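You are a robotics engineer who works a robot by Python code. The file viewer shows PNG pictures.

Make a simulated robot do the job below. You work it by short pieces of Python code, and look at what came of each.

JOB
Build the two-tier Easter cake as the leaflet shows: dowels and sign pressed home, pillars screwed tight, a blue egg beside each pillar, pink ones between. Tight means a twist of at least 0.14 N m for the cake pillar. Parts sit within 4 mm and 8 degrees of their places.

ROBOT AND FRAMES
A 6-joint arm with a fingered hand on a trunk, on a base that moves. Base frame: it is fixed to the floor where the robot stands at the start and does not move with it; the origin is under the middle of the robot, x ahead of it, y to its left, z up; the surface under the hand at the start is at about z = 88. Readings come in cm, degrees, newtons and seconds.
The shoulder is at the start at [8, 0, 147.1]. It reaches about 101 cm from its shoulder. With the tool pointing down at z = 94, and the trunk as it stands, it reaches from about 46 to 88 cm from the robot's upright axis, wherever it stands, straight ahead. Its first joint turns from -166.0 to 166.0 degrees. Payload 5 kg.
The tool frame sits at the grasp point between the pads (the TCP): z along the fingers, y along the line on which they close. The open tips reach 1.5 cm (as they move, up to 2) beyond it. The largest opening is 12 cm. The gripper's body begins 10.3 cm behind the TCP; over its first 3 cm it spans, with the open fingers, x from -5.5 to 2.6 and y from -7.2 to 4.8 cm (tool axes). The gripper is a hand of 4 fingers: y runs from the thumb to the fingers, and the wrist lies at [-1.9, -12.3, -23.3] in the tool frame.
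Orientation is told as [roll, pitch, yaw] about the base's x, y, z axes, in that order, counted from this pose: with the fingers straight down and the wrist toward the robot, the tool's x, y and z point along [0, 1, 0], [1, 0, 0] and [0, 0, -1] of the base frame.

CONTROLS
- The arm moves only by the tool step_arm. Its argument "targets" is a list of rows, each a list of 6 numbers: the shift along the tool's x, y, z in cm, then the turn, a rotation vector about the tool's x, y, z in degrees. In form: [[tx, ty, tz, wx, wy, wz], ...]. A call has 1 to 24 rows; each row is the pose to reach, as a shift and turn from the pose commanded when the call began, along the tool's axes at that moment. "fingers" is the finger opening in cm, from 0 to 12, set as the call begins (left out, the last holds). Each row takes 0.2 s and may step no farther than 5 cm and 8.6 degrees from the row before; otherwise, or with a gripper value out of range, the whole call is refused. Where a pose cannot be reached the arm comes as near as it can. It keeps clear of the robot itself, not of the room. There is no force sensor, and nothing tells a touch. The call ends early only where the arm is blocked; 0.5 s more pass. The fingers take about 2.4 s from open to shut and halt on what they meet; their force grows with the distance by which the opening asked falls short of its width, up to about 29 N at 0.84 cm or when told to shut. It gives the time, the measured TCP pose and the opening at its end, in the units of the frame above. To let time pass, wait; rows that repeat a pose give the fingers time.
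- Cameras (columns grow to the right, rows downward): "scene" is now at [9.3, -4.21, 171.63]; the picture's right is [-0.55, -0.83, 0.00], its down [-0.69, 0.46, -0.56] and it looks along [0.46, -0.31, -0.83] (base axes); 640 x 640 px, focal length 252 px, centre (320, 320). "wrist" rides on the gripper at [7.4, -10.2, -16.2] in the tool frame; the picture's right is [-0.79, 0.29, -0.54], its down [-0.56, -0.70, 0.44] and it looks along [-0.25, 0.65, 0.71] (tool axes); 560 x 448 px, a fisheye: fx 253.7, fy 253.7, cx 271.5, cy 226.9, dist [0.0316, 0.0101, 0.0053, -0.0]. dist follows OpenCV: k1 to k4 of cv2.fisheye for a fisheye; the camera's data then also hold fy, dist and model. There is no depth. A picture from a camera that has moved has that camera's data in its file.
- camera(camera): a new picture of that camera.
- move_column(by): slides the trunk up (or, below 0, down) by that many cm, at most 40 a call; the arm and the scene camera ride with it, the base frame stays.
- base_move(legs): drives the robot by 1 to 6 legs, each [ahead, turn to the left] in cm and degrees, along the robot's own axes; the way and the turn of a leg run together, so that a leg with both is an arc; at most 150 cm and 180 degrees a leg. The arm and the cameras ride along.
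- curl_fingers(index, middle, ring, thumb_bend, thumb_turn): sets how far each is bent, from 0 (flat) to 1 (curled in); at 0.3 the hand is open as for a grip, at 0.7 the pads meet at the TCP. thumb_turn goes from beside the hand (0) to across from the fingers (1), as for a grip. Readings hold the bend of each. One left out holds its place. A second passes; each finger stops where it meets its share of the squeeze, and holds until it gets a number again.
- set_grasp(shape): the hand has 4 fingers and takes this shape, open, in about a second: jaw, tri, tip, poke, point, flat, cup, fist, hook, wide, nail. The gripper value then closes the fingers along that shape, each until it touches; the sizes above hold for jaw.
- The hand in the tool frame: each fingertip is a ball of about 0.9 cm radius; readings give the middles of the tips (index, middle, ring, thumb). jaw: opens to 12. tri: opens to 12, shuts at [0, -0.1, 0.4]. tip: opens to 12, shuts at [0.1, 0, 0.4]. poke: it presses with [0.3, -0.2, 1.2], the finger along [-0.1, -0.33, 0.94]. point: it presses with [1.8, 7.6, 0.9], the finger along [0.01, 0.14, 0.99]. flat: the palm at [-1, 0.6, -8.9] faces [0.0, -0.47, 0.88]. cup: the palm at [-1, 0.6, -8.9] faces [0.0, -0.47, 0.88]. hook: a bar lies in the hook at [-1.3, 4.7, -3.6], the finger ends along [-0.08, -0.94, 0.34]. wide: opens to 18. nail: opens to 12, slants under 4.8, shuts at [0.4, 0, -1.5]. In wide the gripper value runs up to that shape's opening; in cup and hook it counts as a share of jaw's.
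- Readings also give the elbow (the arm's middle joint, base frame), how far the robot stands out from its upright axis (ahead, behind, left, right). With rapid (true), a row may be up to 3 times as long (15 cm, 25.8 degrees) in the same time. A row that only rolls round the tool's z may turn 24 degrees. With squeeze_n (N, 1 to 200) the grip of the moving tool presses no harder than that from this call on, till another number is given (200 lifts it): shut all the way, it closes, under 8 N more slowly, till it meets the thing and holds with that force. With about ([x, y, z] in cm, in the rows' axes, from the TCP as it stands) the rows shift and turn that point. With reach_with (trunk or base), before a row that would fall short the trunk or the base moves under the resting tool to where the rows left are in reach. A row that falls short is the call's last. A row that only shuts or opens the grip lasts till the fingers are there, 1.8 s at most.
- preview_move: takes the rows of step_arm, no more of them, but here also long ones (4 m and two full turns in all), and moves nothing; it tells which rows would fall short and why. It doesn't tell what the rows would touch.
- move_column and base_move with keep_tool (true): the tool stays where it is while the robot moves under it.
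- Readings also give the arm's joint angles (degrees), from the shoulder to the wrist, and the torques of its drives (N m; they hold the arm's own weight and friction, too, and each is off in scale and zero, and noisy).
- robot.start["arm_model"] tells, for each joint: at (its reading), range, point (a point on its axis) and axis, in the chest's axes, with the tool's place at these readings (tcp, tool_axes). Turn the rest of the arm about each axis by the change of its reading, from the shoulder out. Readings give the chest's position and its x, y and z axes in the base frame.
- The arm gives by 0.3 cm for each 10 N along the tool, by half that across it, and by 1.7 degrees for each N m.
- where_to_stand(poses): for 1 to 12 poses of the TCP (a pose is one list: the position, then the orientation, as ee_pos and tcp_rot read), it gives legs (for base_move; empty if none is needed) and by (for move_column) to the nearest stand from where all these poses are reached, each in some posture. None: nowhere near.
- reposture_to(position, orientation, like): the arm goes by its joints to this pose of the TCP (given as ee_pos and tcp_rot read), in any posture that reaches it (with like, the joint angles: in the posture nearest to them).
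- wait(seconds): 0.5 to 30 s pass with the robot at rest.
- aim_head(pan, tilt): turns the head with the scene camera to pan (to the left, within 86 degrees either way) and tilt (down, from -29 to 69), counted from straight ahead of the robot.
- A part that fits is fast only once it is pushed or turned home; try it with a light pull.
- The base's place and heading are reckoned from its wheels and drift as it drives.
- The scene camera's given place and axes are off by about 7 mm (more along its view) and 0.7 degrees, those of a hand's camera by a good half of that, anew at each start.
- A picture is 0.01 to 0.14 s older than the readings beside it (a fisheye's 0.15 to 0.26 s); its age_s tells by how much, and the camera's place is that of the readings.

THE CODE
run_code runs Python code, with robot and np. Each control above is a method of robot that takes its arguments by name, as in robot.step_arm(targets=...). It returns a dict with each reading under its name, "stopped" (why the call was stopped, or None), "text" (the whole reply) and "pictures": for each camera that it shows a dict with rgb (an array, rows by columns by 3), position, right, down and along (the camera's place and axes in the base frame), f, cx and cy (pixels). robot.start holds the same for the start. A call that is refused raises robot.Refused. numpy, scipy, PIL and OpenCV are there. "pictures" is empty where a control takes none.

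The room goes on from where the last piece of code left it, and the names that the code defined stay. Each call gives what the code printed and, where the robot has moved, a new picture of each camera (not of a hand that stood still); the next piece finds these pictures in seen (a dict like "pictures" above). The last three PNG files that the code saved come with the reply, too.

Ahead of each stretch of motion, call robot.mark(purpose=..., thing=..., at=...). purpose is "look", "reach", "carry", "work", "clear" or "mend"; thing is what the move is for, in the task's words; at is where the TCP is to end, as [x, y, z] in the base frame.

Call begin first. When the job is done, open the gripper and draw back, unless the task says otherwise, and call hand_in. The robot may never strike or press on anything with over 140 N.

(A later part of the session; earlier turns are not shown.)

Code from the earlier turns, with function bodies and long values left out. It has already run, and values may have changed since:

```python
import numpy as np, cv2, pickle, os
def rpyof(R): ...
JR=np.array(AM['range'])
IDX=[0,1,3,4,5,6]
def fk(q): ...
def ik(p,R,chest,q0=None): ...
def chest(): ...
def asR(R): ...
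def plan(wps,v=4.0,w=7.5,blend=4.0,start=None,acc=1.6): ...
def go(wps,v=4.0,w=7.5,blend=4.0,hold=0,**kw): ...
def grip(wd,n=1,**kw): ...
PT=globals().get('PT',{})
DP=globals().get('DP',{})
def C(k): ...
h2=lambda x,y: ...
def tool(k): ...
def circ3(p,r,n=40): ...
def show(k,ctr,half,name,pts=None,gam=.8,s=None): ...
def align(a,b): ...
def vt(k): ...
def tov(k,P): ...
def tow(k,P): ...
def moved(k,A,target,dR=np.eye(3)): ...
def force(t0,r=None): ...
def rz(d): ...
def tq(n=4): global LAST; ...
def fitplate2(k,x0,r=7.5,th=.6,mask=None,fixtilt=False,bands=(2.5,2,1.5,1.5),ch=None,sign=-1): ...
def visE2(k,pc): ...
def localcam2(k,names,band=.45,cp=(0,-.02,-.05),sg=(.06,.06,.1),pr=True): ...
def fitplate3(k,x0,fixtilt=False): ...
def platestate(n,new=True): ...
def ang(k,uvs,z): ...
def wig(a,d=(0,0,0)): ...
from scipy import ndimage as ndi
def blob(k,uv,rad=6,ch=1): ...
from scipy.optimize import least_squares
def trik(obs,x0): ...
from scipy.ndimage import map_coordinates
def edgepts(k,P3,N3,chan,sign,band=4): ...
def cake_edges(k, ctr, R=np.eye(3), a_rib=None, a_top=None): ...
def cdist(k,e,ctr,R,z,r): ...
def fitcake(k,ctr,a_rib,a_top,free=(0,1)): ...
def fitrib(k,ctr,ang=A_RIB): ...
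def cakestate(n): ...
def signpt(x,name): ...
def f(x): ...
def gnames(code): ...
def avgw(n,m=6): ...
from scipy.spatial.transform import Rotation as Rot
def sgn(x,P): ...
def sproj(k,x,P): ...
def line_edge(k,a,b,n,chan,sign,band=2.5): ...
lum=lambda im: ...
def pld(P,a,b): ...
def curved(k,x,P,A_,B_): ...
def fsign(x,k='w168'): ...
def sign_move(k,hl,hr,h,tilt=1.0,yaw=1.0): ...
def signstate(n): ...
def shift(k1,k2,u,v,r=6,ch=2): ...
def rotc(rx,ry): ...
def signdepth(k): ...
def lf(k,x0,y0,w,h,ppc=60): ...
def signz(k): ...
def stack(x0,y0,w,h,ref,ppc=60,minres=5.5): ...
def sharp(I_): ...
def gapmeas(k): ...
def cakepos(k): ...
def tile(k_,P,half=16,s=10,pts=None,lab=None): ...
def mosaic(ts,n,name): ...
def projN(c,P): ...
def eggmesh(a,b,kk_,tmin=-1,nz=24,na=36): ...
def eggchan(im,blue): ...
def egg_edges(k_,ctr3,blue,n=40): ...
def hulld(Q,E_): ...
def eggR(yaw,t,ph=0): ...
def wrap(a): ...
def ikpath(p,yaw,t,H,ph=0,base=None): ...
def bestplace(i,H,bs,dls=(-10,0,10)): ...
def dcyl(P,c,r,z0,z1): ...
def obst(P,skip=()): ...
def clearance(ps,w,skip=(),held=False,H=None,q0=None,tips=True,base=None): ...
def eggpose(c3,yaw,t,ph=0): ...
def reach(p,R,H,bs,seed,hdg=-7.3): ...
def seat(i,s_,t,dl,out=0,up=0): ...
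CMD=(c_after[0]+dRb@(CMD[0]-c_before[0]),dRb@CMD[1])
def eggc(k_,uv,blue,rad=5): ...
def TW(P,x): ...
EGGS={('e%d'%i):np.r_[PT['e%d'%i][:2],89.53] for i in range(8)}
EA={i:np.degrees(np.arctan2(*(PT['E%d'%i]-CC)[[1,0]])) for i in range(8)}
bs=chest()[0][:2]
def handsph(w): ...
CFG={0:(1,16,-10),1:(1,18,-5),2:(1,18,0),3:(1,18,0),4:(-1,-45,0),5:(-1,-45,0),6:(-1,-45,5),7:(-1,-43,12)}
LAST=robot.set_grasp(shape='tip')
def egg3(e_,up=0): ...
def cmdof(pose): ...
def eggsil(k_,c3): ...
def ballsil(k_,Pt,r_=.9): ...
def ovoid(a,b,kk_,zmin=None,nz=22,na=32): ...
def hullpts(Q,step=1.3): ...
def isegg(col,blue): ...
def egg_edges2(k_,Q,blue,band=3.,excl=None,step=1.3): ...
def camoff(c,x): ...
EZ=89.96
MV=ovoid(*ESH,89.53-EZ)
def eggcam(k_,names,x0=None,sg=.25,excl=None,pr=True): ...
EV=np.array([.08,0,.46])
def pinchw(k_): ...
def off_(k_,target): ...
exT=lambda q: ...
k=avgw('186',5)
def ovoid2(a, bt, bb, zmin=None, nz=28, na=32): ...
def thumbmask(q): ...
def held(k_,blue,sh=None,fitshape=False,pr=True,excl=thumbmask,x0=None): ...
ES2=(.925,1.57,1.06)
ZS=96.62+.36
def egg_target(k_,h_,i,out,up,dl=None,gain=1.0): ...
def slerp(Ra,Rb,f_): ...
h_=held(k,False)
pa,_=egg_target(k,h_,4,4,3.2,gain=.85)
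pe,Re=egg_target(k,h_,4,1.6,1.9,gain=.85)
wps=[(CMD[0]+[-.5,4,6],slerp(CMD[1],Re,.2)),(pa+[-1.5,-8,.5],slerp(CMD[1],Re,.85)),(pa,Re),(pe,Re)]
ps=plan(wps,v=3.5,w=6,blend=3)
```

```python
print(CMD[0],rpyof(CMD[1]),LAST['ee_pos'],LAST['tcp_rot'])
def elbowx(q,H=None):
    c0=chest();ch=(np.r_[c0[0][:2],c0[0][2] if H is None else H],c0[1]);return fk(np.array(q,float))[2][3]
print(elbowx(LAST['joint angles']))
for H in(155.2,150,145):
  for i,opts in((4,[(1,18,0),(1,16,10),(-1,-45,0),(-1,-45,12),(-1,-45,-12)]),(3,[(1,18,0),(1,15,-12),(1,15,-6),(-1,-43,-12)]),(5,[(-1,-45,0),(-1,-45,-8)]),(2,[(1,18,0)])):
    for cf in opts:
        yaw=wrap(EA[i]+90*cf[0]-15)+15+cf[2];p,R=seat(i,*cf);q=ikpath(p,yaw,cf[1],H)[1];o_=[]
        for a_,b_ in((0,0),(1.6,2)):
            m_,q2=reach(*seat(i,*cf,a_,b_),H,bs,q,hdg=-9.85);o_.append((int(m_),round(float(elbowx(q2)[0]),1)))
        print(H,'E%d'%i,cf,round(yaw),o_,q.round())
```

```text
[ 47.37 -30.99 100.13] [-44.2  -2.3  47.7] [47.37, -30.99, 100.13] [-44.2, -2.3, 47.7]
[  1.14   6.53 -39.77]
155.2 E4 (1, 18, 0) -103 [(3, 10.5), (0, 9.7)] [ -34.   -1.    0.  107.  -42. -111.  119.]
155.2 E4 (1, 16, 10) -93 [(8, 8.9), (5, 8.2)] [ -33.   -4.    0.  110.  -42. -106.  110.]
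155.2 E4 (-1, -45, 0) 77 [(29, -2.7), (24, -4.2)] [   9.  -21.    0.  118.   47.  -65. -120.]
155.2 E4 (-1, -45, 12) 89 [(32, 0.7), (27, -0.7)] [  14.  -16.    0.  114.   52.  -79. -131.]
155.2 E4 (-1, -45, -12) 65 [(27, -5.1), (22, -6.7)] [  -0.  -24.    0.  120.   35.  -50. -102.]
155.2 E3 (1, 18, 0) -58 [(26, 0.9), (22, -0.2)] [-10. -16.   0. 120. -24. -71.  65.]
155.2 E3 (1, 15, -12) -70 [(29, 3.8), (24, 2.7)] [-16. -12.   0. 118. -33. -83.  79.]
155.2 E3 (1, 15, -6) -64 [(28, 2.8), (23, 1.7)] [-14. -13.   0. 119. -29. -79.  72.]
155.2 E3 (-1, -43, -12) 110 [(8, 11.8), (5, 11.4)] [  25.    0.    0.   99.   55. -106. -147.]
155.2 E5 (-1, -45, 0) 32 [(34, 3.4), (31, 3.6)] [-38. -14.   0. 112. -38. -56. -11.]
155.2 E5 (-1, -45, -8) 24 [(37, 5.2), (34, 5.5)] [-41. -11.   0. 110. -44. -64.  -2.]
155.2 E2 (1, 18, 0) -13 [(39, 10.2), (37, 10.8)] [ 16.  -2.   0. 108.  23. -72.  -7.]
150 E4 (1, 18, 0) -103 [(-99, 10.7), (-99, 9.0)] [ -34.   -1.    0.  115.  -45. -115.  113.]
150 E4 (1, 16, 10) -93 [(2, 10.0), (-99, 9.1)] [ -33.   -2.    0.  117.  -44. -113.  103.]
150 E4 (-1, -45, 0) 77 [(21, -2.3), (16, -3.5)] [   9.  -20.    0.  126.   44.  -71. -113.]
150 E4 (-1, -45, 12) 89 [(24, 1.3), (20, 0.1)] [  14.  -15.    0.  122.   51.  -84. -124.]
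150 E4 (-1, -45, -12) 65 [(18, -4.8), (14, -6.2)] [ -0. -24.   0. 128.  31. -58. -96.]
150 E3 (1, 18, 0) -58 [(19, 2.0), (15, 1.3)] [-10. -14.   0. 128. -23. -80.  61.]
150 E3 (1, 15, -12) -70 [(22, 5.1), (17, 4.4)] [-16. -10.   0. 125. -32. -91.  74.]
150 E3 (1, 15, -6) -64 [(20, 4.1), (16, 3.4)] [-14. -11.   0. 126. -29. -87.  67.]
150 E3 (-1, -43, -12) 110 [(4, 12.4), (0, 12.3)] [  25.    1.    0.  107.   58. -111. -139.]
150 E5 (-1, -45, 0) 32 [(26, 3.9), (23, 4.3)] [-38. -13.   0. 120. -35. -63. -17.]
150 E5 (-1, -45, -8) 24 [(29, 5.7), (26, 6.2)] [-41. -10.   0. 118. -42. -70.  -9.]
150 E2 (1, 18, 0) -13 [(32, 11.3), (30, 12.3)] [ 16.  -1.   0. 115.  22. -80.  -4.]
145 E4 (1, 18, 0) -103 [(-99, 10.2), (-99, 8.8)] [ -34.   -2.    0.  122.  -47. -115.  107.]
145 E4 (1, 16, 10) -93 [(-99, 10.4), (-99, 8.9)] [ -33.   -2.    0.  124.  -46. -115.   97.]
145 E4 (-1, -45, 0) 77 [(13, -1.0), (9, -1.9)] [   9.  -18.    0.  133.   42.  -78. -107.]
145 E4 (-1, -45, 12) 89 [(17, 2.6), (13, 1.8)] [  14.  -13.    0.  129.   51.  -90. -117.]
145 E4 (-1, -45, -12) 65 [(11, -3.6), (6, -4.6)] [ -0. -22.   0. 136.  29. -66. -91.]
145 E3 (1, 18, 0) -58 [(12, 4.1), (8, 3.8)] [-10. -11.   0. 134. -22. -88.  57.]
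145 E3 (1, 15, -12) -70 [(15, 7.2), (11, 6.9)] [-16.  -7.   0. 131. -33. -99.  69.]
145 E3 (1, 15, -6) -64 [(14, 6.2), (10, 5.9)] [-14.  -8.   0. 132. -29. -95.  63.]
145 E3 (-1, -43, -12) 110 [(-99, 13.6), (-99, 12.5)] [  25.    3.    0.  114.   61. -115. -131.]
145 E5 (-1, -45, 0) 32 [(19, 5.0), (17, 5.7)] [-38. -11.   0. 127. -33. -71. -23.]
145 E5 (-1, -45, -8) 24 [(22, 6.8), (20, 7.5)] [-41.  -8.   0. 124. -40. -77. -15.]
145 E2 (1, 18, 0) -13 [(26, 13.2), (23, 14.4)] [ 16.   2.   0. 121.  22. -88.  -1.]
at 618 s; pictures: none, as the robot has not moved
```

```python
def clearance(ps,w,skip=(),held=False,H=None,q0=None,base=None,n=5):
    c0=chest();ch=(np.r_[c0[0][:2] if base is None else base,c0[0][2] if H is None else H],c0[1]);q=np.array(LAST['joint angles'] if q0 is None else q0,float);S=handsph(w);best={};mg=99;stp=0;ex=99
    for j,(p,R) in enumerate(ps):
        q2,e,pts=ik(p,R,ch,q);stp=max(stp,np.abs(q2-q).max() if j else 0);q=q2;mg=min(mg,(min(np.minimum(q-JR[:,0],JR[:,1]-q)[IDX].min(),q[3]-10) if e<.05 else -99));ex=min(ex,fk(q)[2][3][0])
        P=p+S[:,:3]@R.T;r=S[:,3];arm=np.linspace(pts[3],pts[5],8);P=np.r_[P,arm];r=np.r_[r,[5.5]*8]
        if held: P=np.r_[P,[p+R@EV-[0,0,.9]]];r=np.r_[r,.97]
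        for n_,d_ in obst(P,skip).items():
            d_=d_-r;i=d_.argmin()
            if n_ not in best or d_[i]<best[n_][0]: best[n_]=(round(float(d_[i]),2),j,int(i))
    print('rows %d margin %.0f elbow %.1f step %.0f'%(len(ps),mg,ex,stp),q.round(),sorted(best.items(),key=lambda t:t[1][0])[:n]);return q
def preview(ps):
    if len(ps)>24: ps=[ps[i] for i in np.linspace(0,len(ps)-1,24).round().astype(int)]
    rows=[list(np.r_[CMD[1].T@(p-CMD[0]),np.degrees(Rot.from_matrix(CMD[1].T@R).as_rotvec())].round(3)) for p,R in ps]
    print('preview:',robot.preview_move(targets=[[float(v) for v in r] for r in rows])['text'][:400])
EGGS.pop('e0',None)
CFG.update({4:(1,16,10),3:(1,16,-9),5:(-1,-45,-5)})
k=avgw('187',4);h_=held(k,False)
pe,Re=egg_target(k,h_,6,1.6,1.9,gain=.85);pe=pe+[.15,.1,.05];print(pe,rpyof(Re))
ro=np.array([np.cos(np.radians(EA[6])),np.sin(np.radians(EA[6])),0])
for w1,y1,t1,w2,y2,t2 in(((58,-31,118),25,-25,(63,-8,121),-3,-25),((57,-31,117),20,-35,(62,-10,121),-5,-35),((60,-31,117),25,-15,(65,-8,121),0,-25)):
    wps=[(np.array(w1,float),eggR(y1,t1)),(np.array(w2,float),eggR(y2,t2)),(pe+ro*6.5+[0,0,14],slerp(eggR(y2,t2),Re,.7)),(pe+ro*3+[0,0,3],Re),(pe,Re)]
    ps=plan(wps,v=4,w=7,blend=4);clearance(ps,1.6,held=True);preview(ps)
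```

```text
w187 egg in pinch: across 0.04 along -0.09 up -0.85 | lean across -2.1 along 5.1  n 60 mad 0.52 sd [0.06 0.04 0.03 2.7  1.82]
[ 63.78  -0.98 100.21] [-45.99  -6.65  -7.79]
rows 21 margin 8 elbow 1.3 step 14 [-45.  13.   0.  83. -61. -87.  27.] [('sign', (1.0, 9, 40)), ('base', (1.36, 20, 40)), ('plate', (1.7, 20, 14)), ('stud', (2.34, 20, 40)), ('top', (3.15, 20, 14))]
preview: every row is in reach
fingertips at the last pose, as now bent (base frame): [[65.3, -1.2, 100.1], [63.4, 3.4, 105.8], [62.7, 2.5, 107.9], [62.3, -0.8, 100.0]]
rows 20 margin 10 elbow 1.1 step 16 [-45.  13.   0.  83. -61. -87.  27.] [('sign', (0.56, 11, 40)), ('base', (1.36, 19, 40)), ('plate', (1.7, 19, 14)), ('stud', (2.34, 19, 40)), ('top', (3.15, 19, 14))]
preview: would fall short: row 1, 2, 3, 4, 5, 6, 7, 8, 9, 10, 11, 12, 13, 14, 15, 16, 17, 18, 19, 20 (row 1: the arm would meet the robot's body; short by 1.1 cm and 2.0 degrees; another posture of the arm reaches the last pose; with reach_with the robot looks for a place from which the rows are in reach)
fingertips at the last pose, as now bent (base frame): [[65.3, -1.2, 100.1], [63.4, 3.4, 105.8], [62.7
rows 21 margin 10 elbow 1.5 step 15 [-45.  13.   0.  83. -61. -87.  27.] [('sign', (0.97, 10, 40)), ('base', (1.36, 20, 40)), ('plate', (1.7, 20, 14)), ('stud', (2.34, 20, 40)), ('top', (3.15, 20, 14))]
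preview: every row is in reach
fingertips at the last pose, as now bent (base frame): [[65.3, -1.2, 100.1], [63.4, 3.4, 105.8], [62.7, 2.5, 107.9], [62.3, -0.8, 100.0]]
at 618 s; pictures: scene, wrist
```

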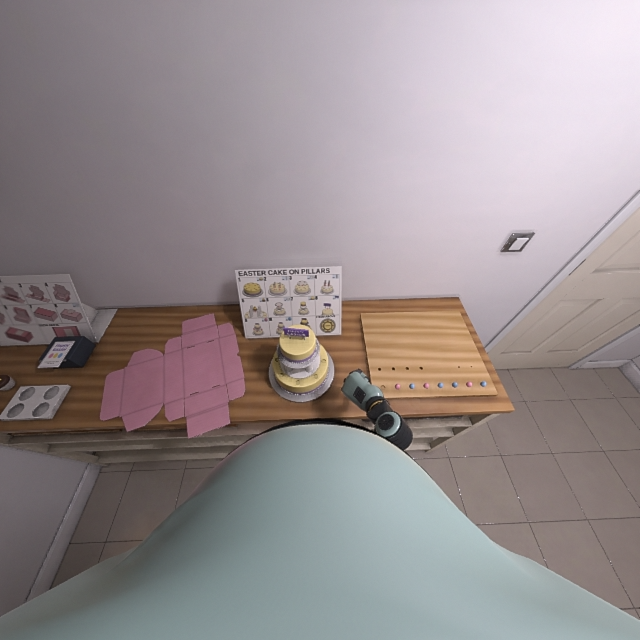

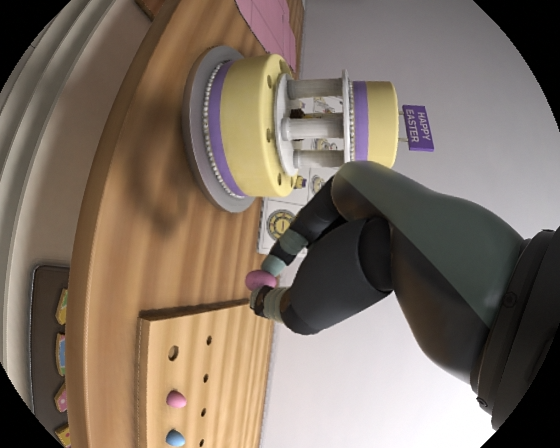

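```python
Re=slerp(Re,eggR(-7.8,-45,0)@Rot.from_rotvec([0,0,0]).as_matrix(),0)
wps=[(np.array([60,-30,120.]),eggR(25,-15)),(np.array([65,-9,122.8]),eggR(0,-27)),(pe+ro*6.5+[0,0,16],slerp(eggR(0,-27),Re,.7)),(pe+ro*3+[0,0,3],Re),(pe,Re)]
ps=plan(wps,v=4,w=7,blend=4);clearance(ps,1.6,held=True);preview(ps)
robot.mark(purpose="carry",thing="pink egg",at=list(seat(6,*CFG[6])[0].round(1)))
go(wps,v=4,w=7,blend=4,hold=2)
k=avgw('188',4);print(LAST['gripper_width'],LAST['fingertips'])
h2=held(k,False,x0=h_['x'])
show(k,PT['E6']+[0,-2,2],75,'a.png',gam=1,pts=[h2['sil']]+[projN(C(k),circ3(PT['E%d'%i],.86,30)) for i in(4,5,6,7,0)])
```

```text
rows 22 margin 7 elbow 1.5 step 14 [-45.  13.   0.  83. -61. -87.  27.] [('base', (1.36, 21, 40)), ('plate', (1.7, 21, 14)), ('stud', (2.34, 21, 40)), ('sign', (2.9, 10, 40)), ('top', (3.15, 21, 14))]
preview: every row is in reach
fingertips at the last pose, as now bent (base frame): [[65.3, -1.2, 100.1], [63.4, 3.4, 105.8], [62.7, 2.5, 107.9], [62.3, -0.8, 100.0]]
t 623.4 pos [63.91, -0.74, 100.32] rot [-45.5, -6.9, -7.3] w 1.18 q [-44.8, 13.1, 0.0, 83.5, -60.5, -87.0, 26.7] stop None
1.18 [[0.25, 1.54, 0.42], [-1.1, -0.37, -6.35], [-3.25, -0.77, -7.26], [0.0, -1.63, 0.31]]
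w188 egg in pinch: across -0.05 along 0.03 up -0.92 | lean across 5.9 along -1.0  n 60 mad 0.53 sd [0.06 0.04 0.03 2.43 1.65]
at 623 s; pictures: scene, wrist, a.png
```

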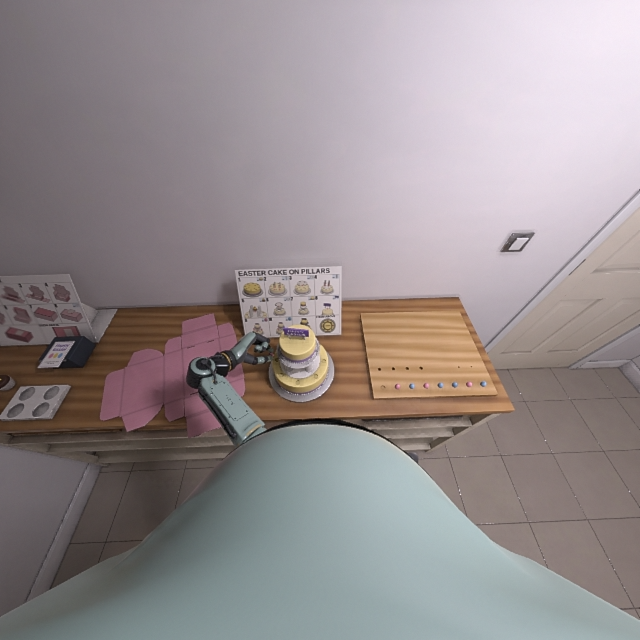

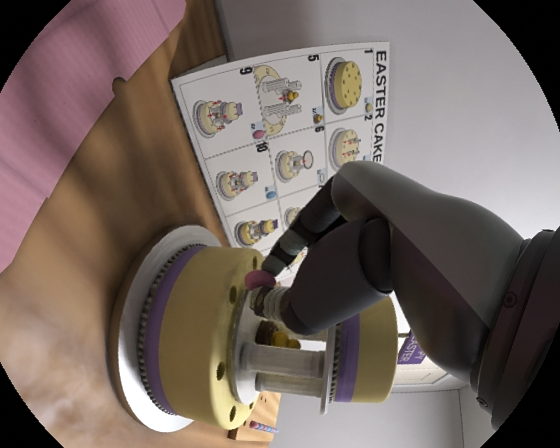

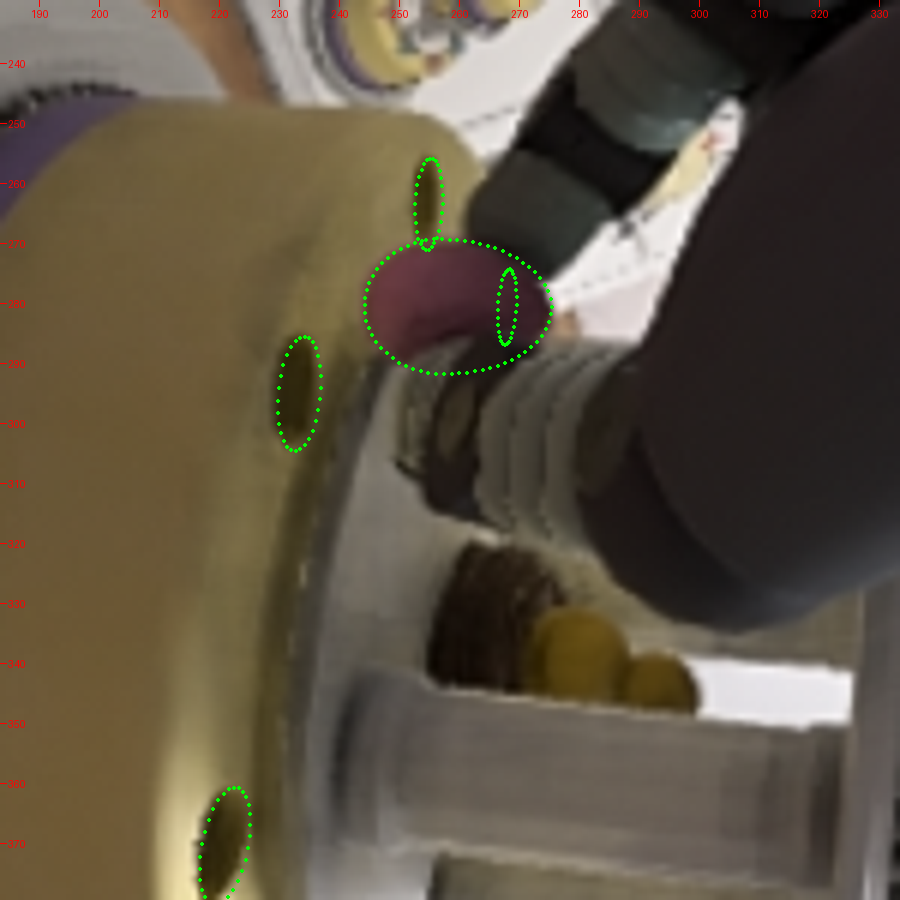

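```python
def hollow_edges(c,ctr3,r=.86,band=2.2,excl=None):
    Y=c['rgb'].astype(float)@[.4,.6,0];P,N_=hullpts(projN(c,circ3(ctr3,r,48)),1.);out=[];s_=np.arange(-band,band+.01,.2)
    for p,n in zip(P,N_):
        xy=p+s_[:,None]*n
        if xy[:,1].max()>446 or xy.min()<1 or xy[:,0].max()>558:continue
        v=map_coordinates(Y,[xy[:,1],xy[:,0]],order=1);g=np.gradient(ndi.gaussian_filter1d(v,1.5));j=g.argmax()
        if 1<j<len(s_)-2 and g[j]>.012*v.mean()+.2 and (excl is None or not excl(xy[j])): out.append(xy[j])
    return np.array(out).reshape(-1,2)
def hollowcam(k_,names,x0=None,sg=.22,excl=None,pr=True,sr=.15,extra=None):
    DP.pop(k_,None);c=C(k_);x=np.zeros(6) if x0 is None else np.array(x0,float)
    for band in(3,2,1.6):
        EE=[hollow_edges(camoff(c,x),PT[n_],band=band,excl=excl) for n_ in names]
        f_=lambda x:np.concatenate([hulld(projN(camoff(c,x),circ3(PT[n_],x[6] if len(x)>6 else .86,64)),E_)/.45 for n_,E_ in zip(names,EE) if len(E_)>5]+[x[:3]/sg,x[3:6]/sr,[(x[6]-.86)/.03]])
        s=least_squares(f_,np.r_[x[:6],.86],loss='soft_l1');x=s.x[:6]
    DP[k_]=x.copy()
    if pr: print(k_,'dp',x,'r %.2f'%s.x[6],'n',[len(E_) for E_ in EE],'mad %.2f'%np.median(abs(s.fun)),'sd',np.sqrt(np.diag(np.linalg.inv(s.jac.T@s.jac)))[:3])
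    return EE
exE=lambda q:(244<q[0]<278 and 268<q[1]<293) or (q[0]>249 and 284<q[1]<320)
EE=hollowcam(k,['E4','E5','E6','E7'],excl=exE)
h2=held(k,False,x0=h_['x']);h186=held('w186',False);h187=held('w187',False)
for hh in(h186,h187,h2): print(hh['cv'],np.degrees(hh['av']))
mosaic([tile(k,PT['E%d'%i],half=14,s=14,pts=[hullpts(projN(C(k),circ3(PT['E%d'%i],.86,48)))[0],E_]) for i,E_ in zip((4,5,6,7),EE)]+[tile(k_,hh['c']+[0,0,.25],half=20,s=14*29/41,pts=[hh['sil'],hh['E']]) for k_,hh in(('w187',h187),(k,h2))],3,'a.png')
```

```text
w188 dp [ 0.04 -0.18  0.04  0.07 -0.03 -0.11] r 0.82 n [37, 46, 44, 28] mad 0.39 sd [0.06 0.04 0.05]
w188 egg in pinch: across -0.05 along 0.03 up -0.92 | lean across 6.5 along -1.1  n 60 mad 0.55 sd [0.06 0.04 0.03 2.4  1.63]
w186 egg in pinch: across 0.01 along -0.12 up -0.81 | lean across 0.3 along 8.3  n 61 mad 0.54 sd [0.06 0.03 0.03 2.22 1.66]
w187 egg in pinch: across 0.04 along -0.09 up -0.85 | lean across -2.1 along 5.1  n 60 mad 0.52 sd [0.06 0.04 0.03 2.7  1.82]
[ 0.68 -0.3   1.02] [-40.18   8.07 -40.04]
[ 0.73 -0.3   1.04] [-41.26   7.26 -39.09]
[ 0.72 -0.26  1.14] [-36.04   5.63 -44.19]
at 623 s; pictures: a.png
```

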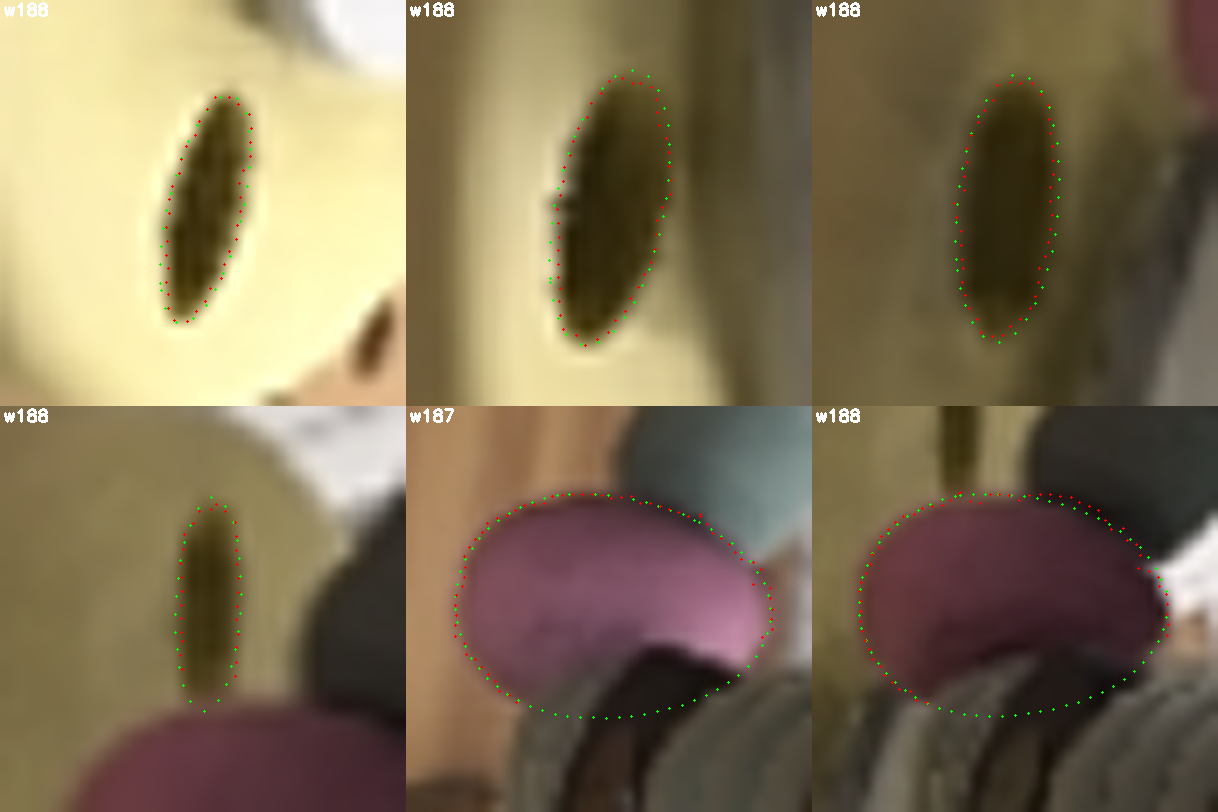

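```python
CV=np.array([.71,-.29,1.08])
def eoff(k_,i,cv):
    d_=tow(k_,cv)-np.r_[PT['E%d'%i][:2],ZS];R_=vt(k_)[1];yh=R_[:,1]*[1,1,0];yh/=np.linalg.norm(yh);xh=np.array([-yh[1],yh[0],0])
    print('egg-seat',d_,'along %.2f across %.2f'%(d_@yh,d_@xh));return d_
d=eoff(k,6,CV)
wps=[(CMD[0]-d+ro*.25+[0,0,1.2],CMD[1]),(CMD[0]-d+[0,0,.62],CMD[1])]
ps=plan(wps,v=.6,blend=.3);clearance([(p-(CMD[0]-tool(k)[0]),R) for p,R in ps],1.6,held=False)
go(wps,v=.6,blend=.3,hold=2)
k=avgw('189',4);EE=hollowcam(k,['E4','E5','E7'],excl=exE,x0=DP['w188']);d=eoff(k,6,CV);h2=held(k,False,x0=h_['x']);print(h2['cv'])
show(k,PT['E6']+[0,0,1],36,'a.png',gam=.7,pts=[h2['sil'],projN(C(k),circ3(PT['E6'],.84,40))])
```

```text
egg-seat [0.74 1.68 2.22] along 0.52 across 1.76
rows 5 margin 28 elbow 16.6 step 1 [-43.  11.   0.  83. -61. -85.  28.] [('plate', (0.74, 3, 20)), ('stud', (0.77, 4, 6)), ('base', (0.82, 4, 6)), ('top', (1.98, 3, 14)), ('pill', (2.74, 4, 14))]
t 624.8 pos [63.11, -2.3, 98.85] rot [-45.9, -6.9, -7.6] w 1.18 q [-43.7, 11.1, 0.0, 83.6, -60.7, -85.5, 27.8] stop None
w189 dp [ 0.1  -0.23  0.02 -0.01 -0.05 -0.12] r 0.83 n [39, 49, 32] mad 0.36 sd [0.06 0.06 0.05]
egg-seat [-0.04  0.06  0.66] along -0.04 across 0.05
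w189 egg in pinch: across -0.09 along 0.05 up -0.92 | lean across 6.2 along -2.5  n 32 mad 0.55 sd [0.09 0.07 0.03 4.95 4.22]
[ 0.7  -0.25  1.16]
at 625 s; pictures: scene, wrist, a.png
```

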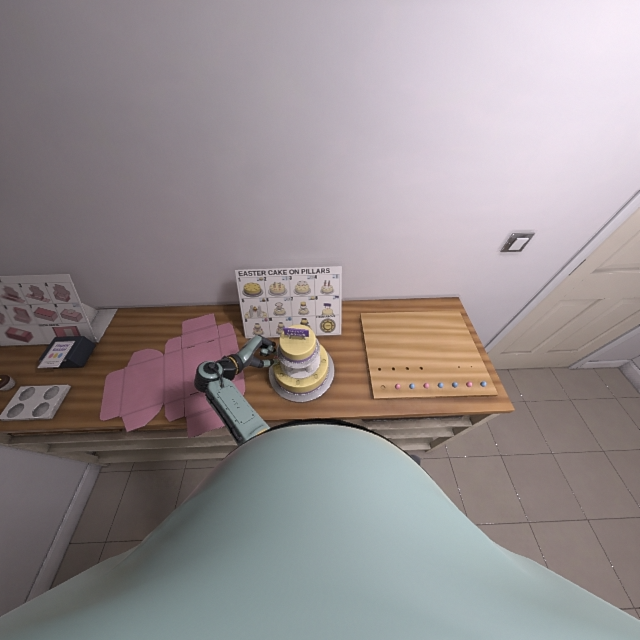

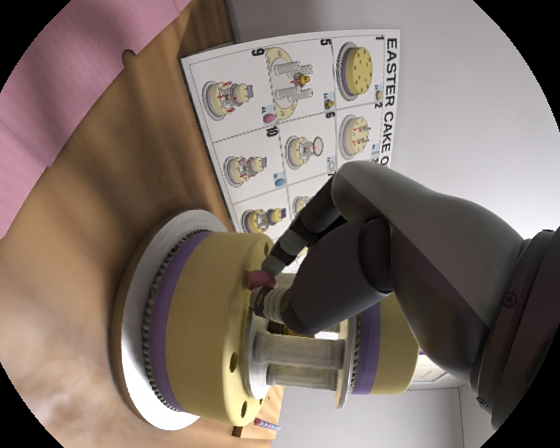

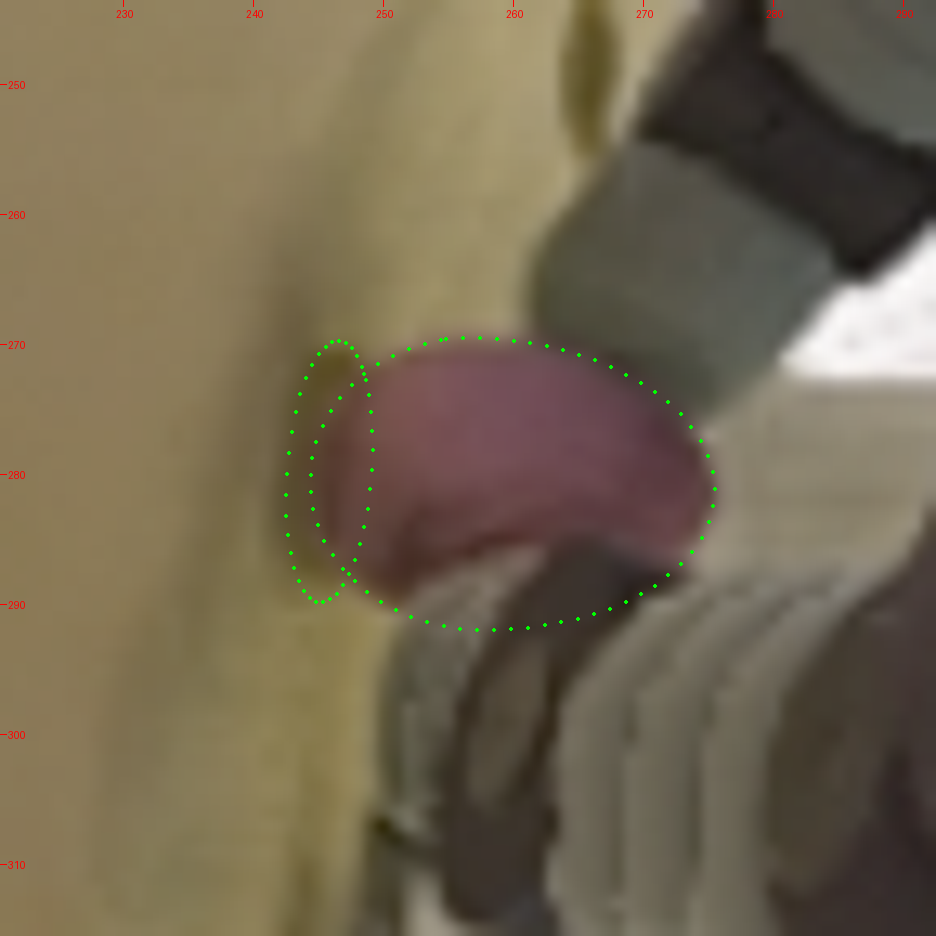

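```python
T0=tq(3)
go([(CMD[0]-d*[.5,.5,1]-[0,0,.03],CMD[1])],v=.25,hold=2)
k=avgw('190',4);EE=hollowcam(k,['E4','E5','E7'],excl=exE,x0=DP['w189']);d=eoff(k,6,CV);print(force(T0),LAST['fingertips'])
Q=projN(C(k),ovoid2(*ES2,zmin=-.38)+np.r_[PT['E6'][:2],ZS+.02])
show(k,PT['E6']+[0,0,1],36,'a.png',gam=.7,pts=[hullpts(Q)[0]])
```

```text
mean [-0.08 15.66 -2.14  9.04 -1.65  0.14  0.07] sd [0.44 0.59 0.23 0.28 0.04 0.02 0.09]
t 627.6 pos [63.07, -2.45, 98.24] rot [-45.9, -6.9, -7.6] w 1.18 q [-43.6, 11.1, 0.0, 82.6, -60.8, -84.9, 28.7] stop None
w190 dp [ 0.08 -0.08  0.03  0.07 -0.11 -0.07] r 0.82 n [39, 47, 23] mad 0.46 sd [0.05 0.06 0.05]
egg-seat [-0.04  0.04  0.11] along -0.05 across 0.03
[ 0.72 -0.08  1.99] [[0.25, 1.54, 0.42], [-1.1, -0.37, -6.35], [-3.25, -0.77, -7.26], [0.0, -1.63, 0.31]]
at 628 s; pictures: scene, wrist, a.png
```

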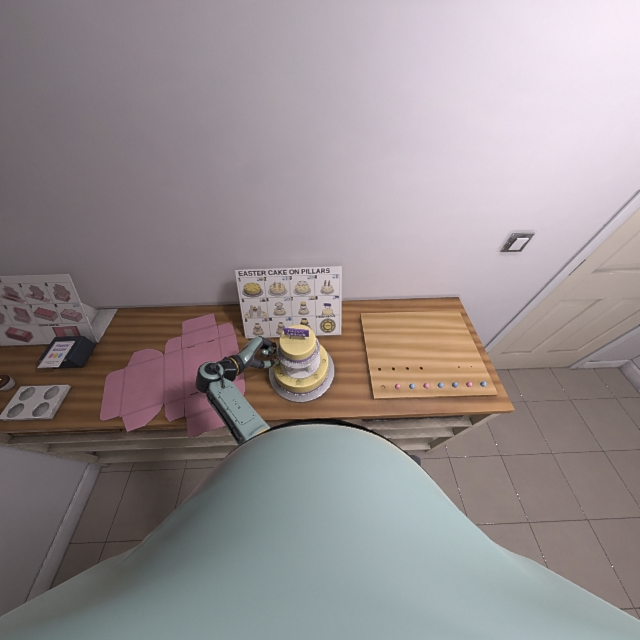

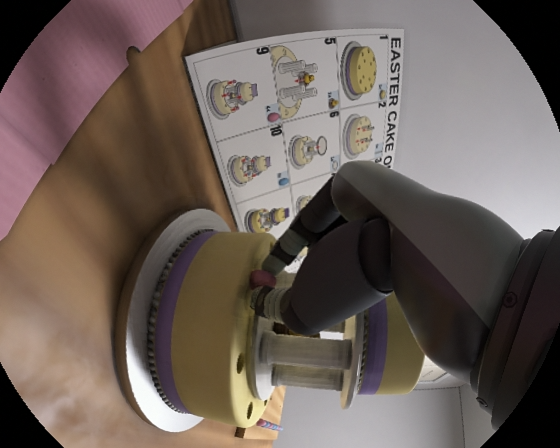

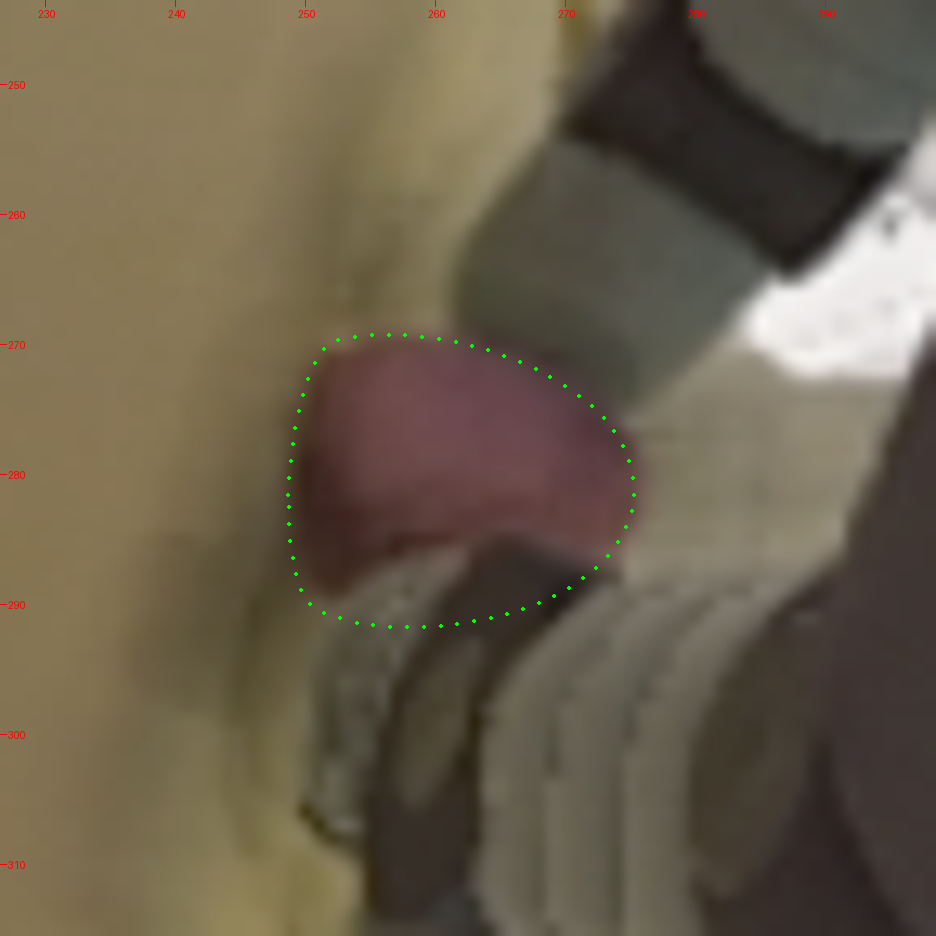

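```python
robot.mark(purpose="clear",thing="pink egg",at=list((tool(k)[0]+ro*3+[0,0,3]).round(1)))
grip(2.9,1)
k=avgw('191',4);EE=hollowcam(k,['E4','E5','E7'],excl=exE,x0=DP['w190'])
def standing(k_,i,blue,excl=None,pr=True):
    c0_=np.r_[PT['E%d'%i][:2],ZS+.04];x=np.zeros(5)
    def mesh(x):
        ax=np.array([np.tan(np.radians(x[3])),np.tan(np.radians(x[4])),1]);ax/=np.linalg.norm(ax)
        M_=c0_+x[:3]+ovoid2(*ES2,nz=60)@align(np.array([0,0,1.]),ax).T;M_[:,2]=np.maximum(M_[:,2],96.62);return M_
    for band in(3.5,2.2):
        E_=egg_edges2(k_,projN(C(k_),mesh(x)),blue,band=band,excl=excl,step=1.)
        if len(E_)<12: print('few edges');return None
        s=least_squares(lambda x:np.r_[hulld(projN(C(k_),mesh(x)),E_)/.45,x[:2]/.1,x[2]/.1,x[3:]/6],x,loss='soft_l1');x=s.x
    v_=(c0_-C(k_)['position'])*[1,1,0];v_/=np.linalg.norm(v_);sd=np.array([-v_[1],v_[0]])
    if pr: print(k_,'E%d'%i,'offset',x[:3],'lean xy',x[3:].round(1),'sideways %.1f away %.1f'%(x[3:]@sd,x[3:]@v_[:2]),'n',len(E_),'mad %.2f'%np.median(abs(s.fun)))
    return dict(x=x,E=E_,sil=hullpts(projN(C(k_),mesh(x)))[0],ideal=hullpts(projN(C(k_),mesh(0*x)))[0])
st=standing(k,6,False,excl=lambda q:q[1]>291.5)
show(k,PT['E6']+[0,0,1],36,'a.png',gam=.7,pts=[st['ideal']])
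```

```text
t 629.1 pos [63.12, -2.48, 98.23] rot [-46.0, -6.9, -7.7] w 3.3 q [-43.6, 11.1, 0.0, 82.5, -60.8, -84.9, 28.6] stop None
w191 dp [ 0.13  0.04  0.01  0.06 -0.3  -0.1 ] r 0.82 n [39, 48, 16] mad 0.44 sd [0.06 0.06 0.05]
w191 E6 offset [ 0.04  0.   -0.06] lean xy [2.3 0.7] sideways 2.4 away 0.4 n 39 mad 0.43
at 629 s; pictures: scene, wrist, a.png
```

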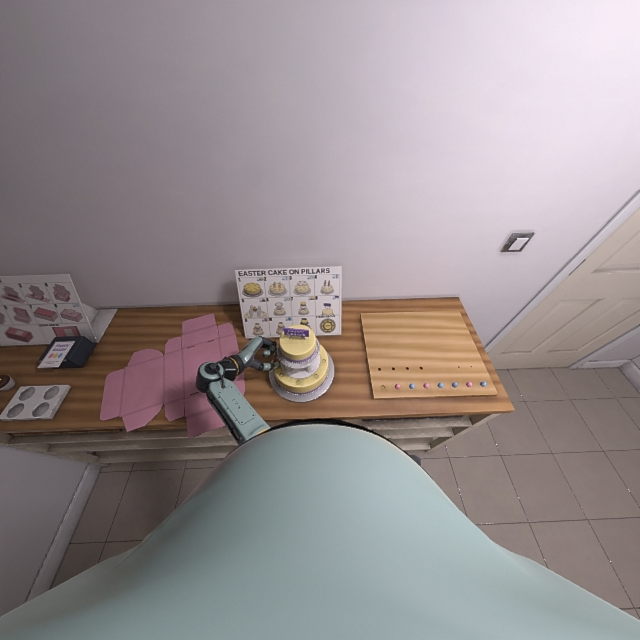

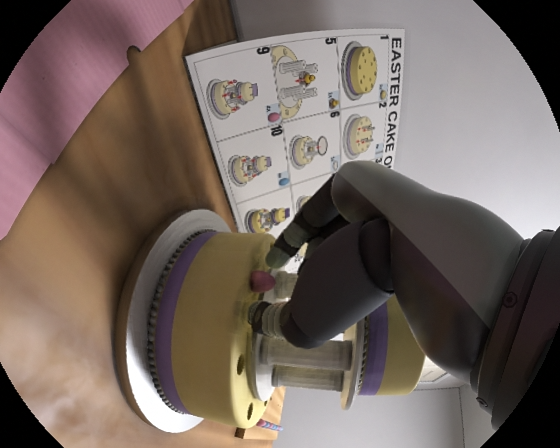

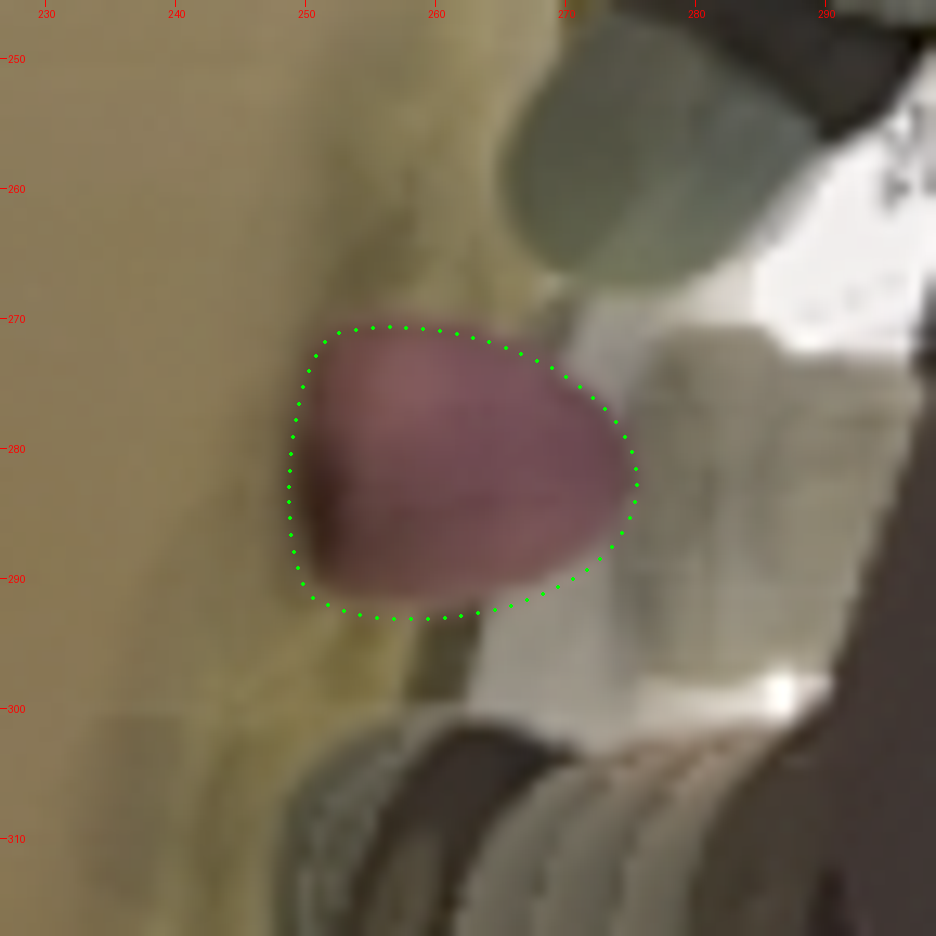

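```python
def eggR(yaw,t,ph=0): return asR([t,ph,yaw])
print(np.abs(eggR(20,18)-asR(20)@Rot.from_rotvec([0,np.radians(18),0]).as_matrix()).max())
def rad(i): return np.array([np.cos(np.radians(EA[i])),np.sin(np.radians(EA[i])),0])
def placed(i): EGGS['P%d'%i]=np.r_[PT['E%d'%i][:2],96.62]
placed(6)
YP,TT=-20,17
def hover(e_,yaw,t,ph,up,off=(.1,.05,.15)):
    p,R=eggpose(egg3(e_,up),yaw,t,ph);return p+off,R
p_=CMD[0].copy();R_c=CMD[1].copy()
wps=[(p_+ro*2.2+[0,0,1.6],R_c),(p_+ro*6.5+[0,0,9],R_c),(p_+ro*6+[0,0,21],eggR(-5,-25)),(np.array([66,-14,121.3]),eggR(-8,-8)),(np.array([56,-38,112.]),eggR(-15,10)),hover('e1',YP,TT,0,5.5),hover('e1',YP,TT,0,1.4)]
ps=plan(wps,v=4,w=7,blend=3.5);clearance(ps,3.2,skip=('e1',));preview(ps);print([tuple(float(v) for v in (p-p_).round(1)) for p,R in ps[:4]])
for e_,yaw in(('e1',-20),('e1',0),('e3',-45),('e3',-25),('e6',-60),('e6',-50),('e6',-70)):
    print(e_,yaw,end=' ');clearance([hover(e_,yaw,TT,0,u_,(0,0,0)) for u_ in(5,1.4,0)],3.2,skip=(e_,),q0=[45,20,0,80,10,-55,-30],n=3)
```

```text
1.1102230246251565e-16
rows 25 margin 6 elbow 13.9 step 9 [ 53.   9.   0.  86.  37. -77. -40.] [('base', (0.56, 0, 6)), ('P6', (1.05, 0, 6)), ('stud', (1.58, 0, 6)), ('plate', (1.62, 0, 14)), ('e2', (1.77, 24, 14))]
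preview: every row is in reach
fingertips at the last pose, as now bent (base frame): [[50.0, -46.5, 92.2], [46.2, -48.3, 97.7], [45.1, -50.4, 97.9], [45.0, -45.0, 92.2]]
[(0.2, 1.0, 0.8), (0.6, 2.9, 2.9), (1.1, 4.8, 6.3), (1.4, 6.0, 9.9)]
e1 -20 rows 3 margin 33 elbow 13.9 step 6 [ 53.   9.   0.  83.  37. -75. -42.] [('tray', (0.24, 2, 0)), ('e2', (0.48, 2, 14)), ('e3', (4.76, 2, 14))]
e1 0 rows 3 margin 23 elbow 17.0 step 6 [ 53.  17.   0.  72.  40. -86. -60.] [('tray', (0.24, 2, 0)), ('e2', (1.23, 2, 20)), ('e3', (5.14, 2, 18))]
e3 -45 rows 3 margin 45 elbow 14.8 step 6 [ 58.  13.   0.  77.  30. -63. -24.] [('e4', (0.01, 2, 14)), ('tray', (0.24, 2, 0)), ('e2', (2.59, 2, 6))]
e3 -25 rows 3 margin 36 elbow 16.9 step 7 [ 60.  21.   0.  66.  38. -72. -46.] [('e4', (0.23, 2, 14)), ('tray', (0.24, 2, 0)), ('e2', (3.45, 2, 6))]
e6 -60 rows 3 margin 35 elbow 18.8 step 9 [ 64.  33.   0.  45.  30. -48. -22.] [('tray', (0.24, 2, 0)), ('e7', (0.77, 2, 14)), ('e5', (2.01, 2, 6))]
e6 -50 rows 3 margin 24 elbow 19.3 step 11 [ 65.  39.   0.  34.  38. -50. -38.] [('e7', (0.2, 2, 14)), ('tray', (0.24, 2, 0)), ('e5', (2.41, 2, 6))]
e6 -70 rows 3 margin 42 elbow 18.6 step 8 [ 62.  29.   0.  52.  20. -45.  -5.] [('tray', (0.24, 2, 0)), ('e7', (1.33, 2, 1)), ('e5', (1.65, 2, 6))]
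at 629 s; pictures: scene, wrist
```

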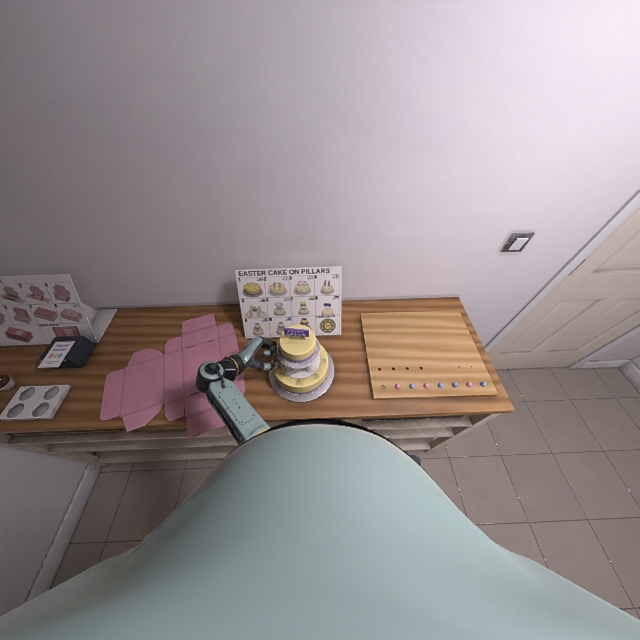

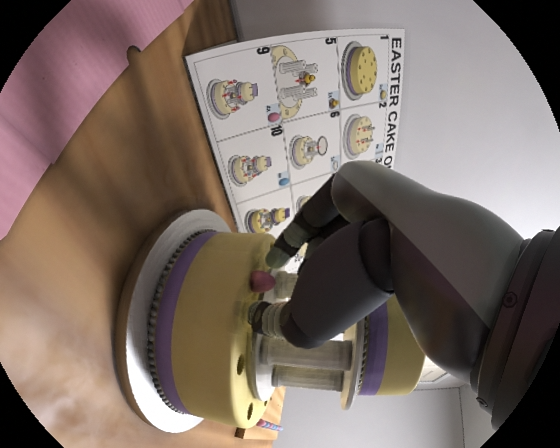

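```python
YP,TT=3,16
wps=[(p_+ro*2.2+[0,0,1.6],R_c),(p_+ro*6.5+[0,0,9],R_c),(p_+ro*6+[0,0,21],eggR(-5,-25)),(np.array([66,-14,121.3]),eggR(-8,-8)),(np.array([57,-38,112.]),eggR(-5,6)),hover('e1',YP,TT,0,5.5),hover('e1',YP,TT,0,1.4)]
ps=plan(wps,v=4,w=7,blend=3.5);clearance(ps,3.2,skip=('e1',),n=7);preview(ps)
robot.mark(purpose="reach",thing="pink egg",at=list(eggpose(egg3('e1'),YP,TT)[0].round(1)))
go(wps,v=4,w=7,blend=3.5,hold=2)
k=avgw('192',4);print(tool(k)[0],LAST['fingertips'])
show(k,egg3('e1',.5),50,'a.png',gam=1,pts=[hullpts(projN(C(k),MV+np.r_[PT['e%d'%i][:2],EZ]))[0] for i in range(1,4)]+[projN(C(k),circ3(np.r_[PT['e0'][:2],89.53],.86,30))]+[ballsil(k,LAST['fingertips'][j]) for j in(0,3)])
```

```text
rows 25 margin 6 elbow 16.8 step 9 [ 53.  17.   0.  74.  40. -89. -60.] [('base', (0.56, 0, 6)), ('P6', (1.05, 0, 6)), ('stud', (1.58, 0, 6)), ('plate', (1.62, 0, 14)), ('tray', (1.79, 24, 0)), ('sign', (2.27, 11, 6)), ('e2', (2.74, 24, 20))]
preview: every row is in reach
fingertips at the last pose, as now bent (base frame): [[50.1, -45.5, 92.2], [47.3, -48.5, 97.8], [47.2, -50.9, 98.0], [44.9, -46.2, 92.2]]
t 635.3 pos [47.68, -45.78, 92.63] rot [16.1, -0.3, 3.2] w 2.97 q [52.9, 16.9, 0.0, 74.8, 40.1, -88.6, -60.4] stop None
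[ 47.66 -45.82  92.66] [[0.04, 2.41, 0.53], [-1.06, -0.44, -5.65], [-3.34, -0.81, -6.47], [0.0, -2.53, 0.24]]
at 635 s; pictures: scene, wrist, a.png
```

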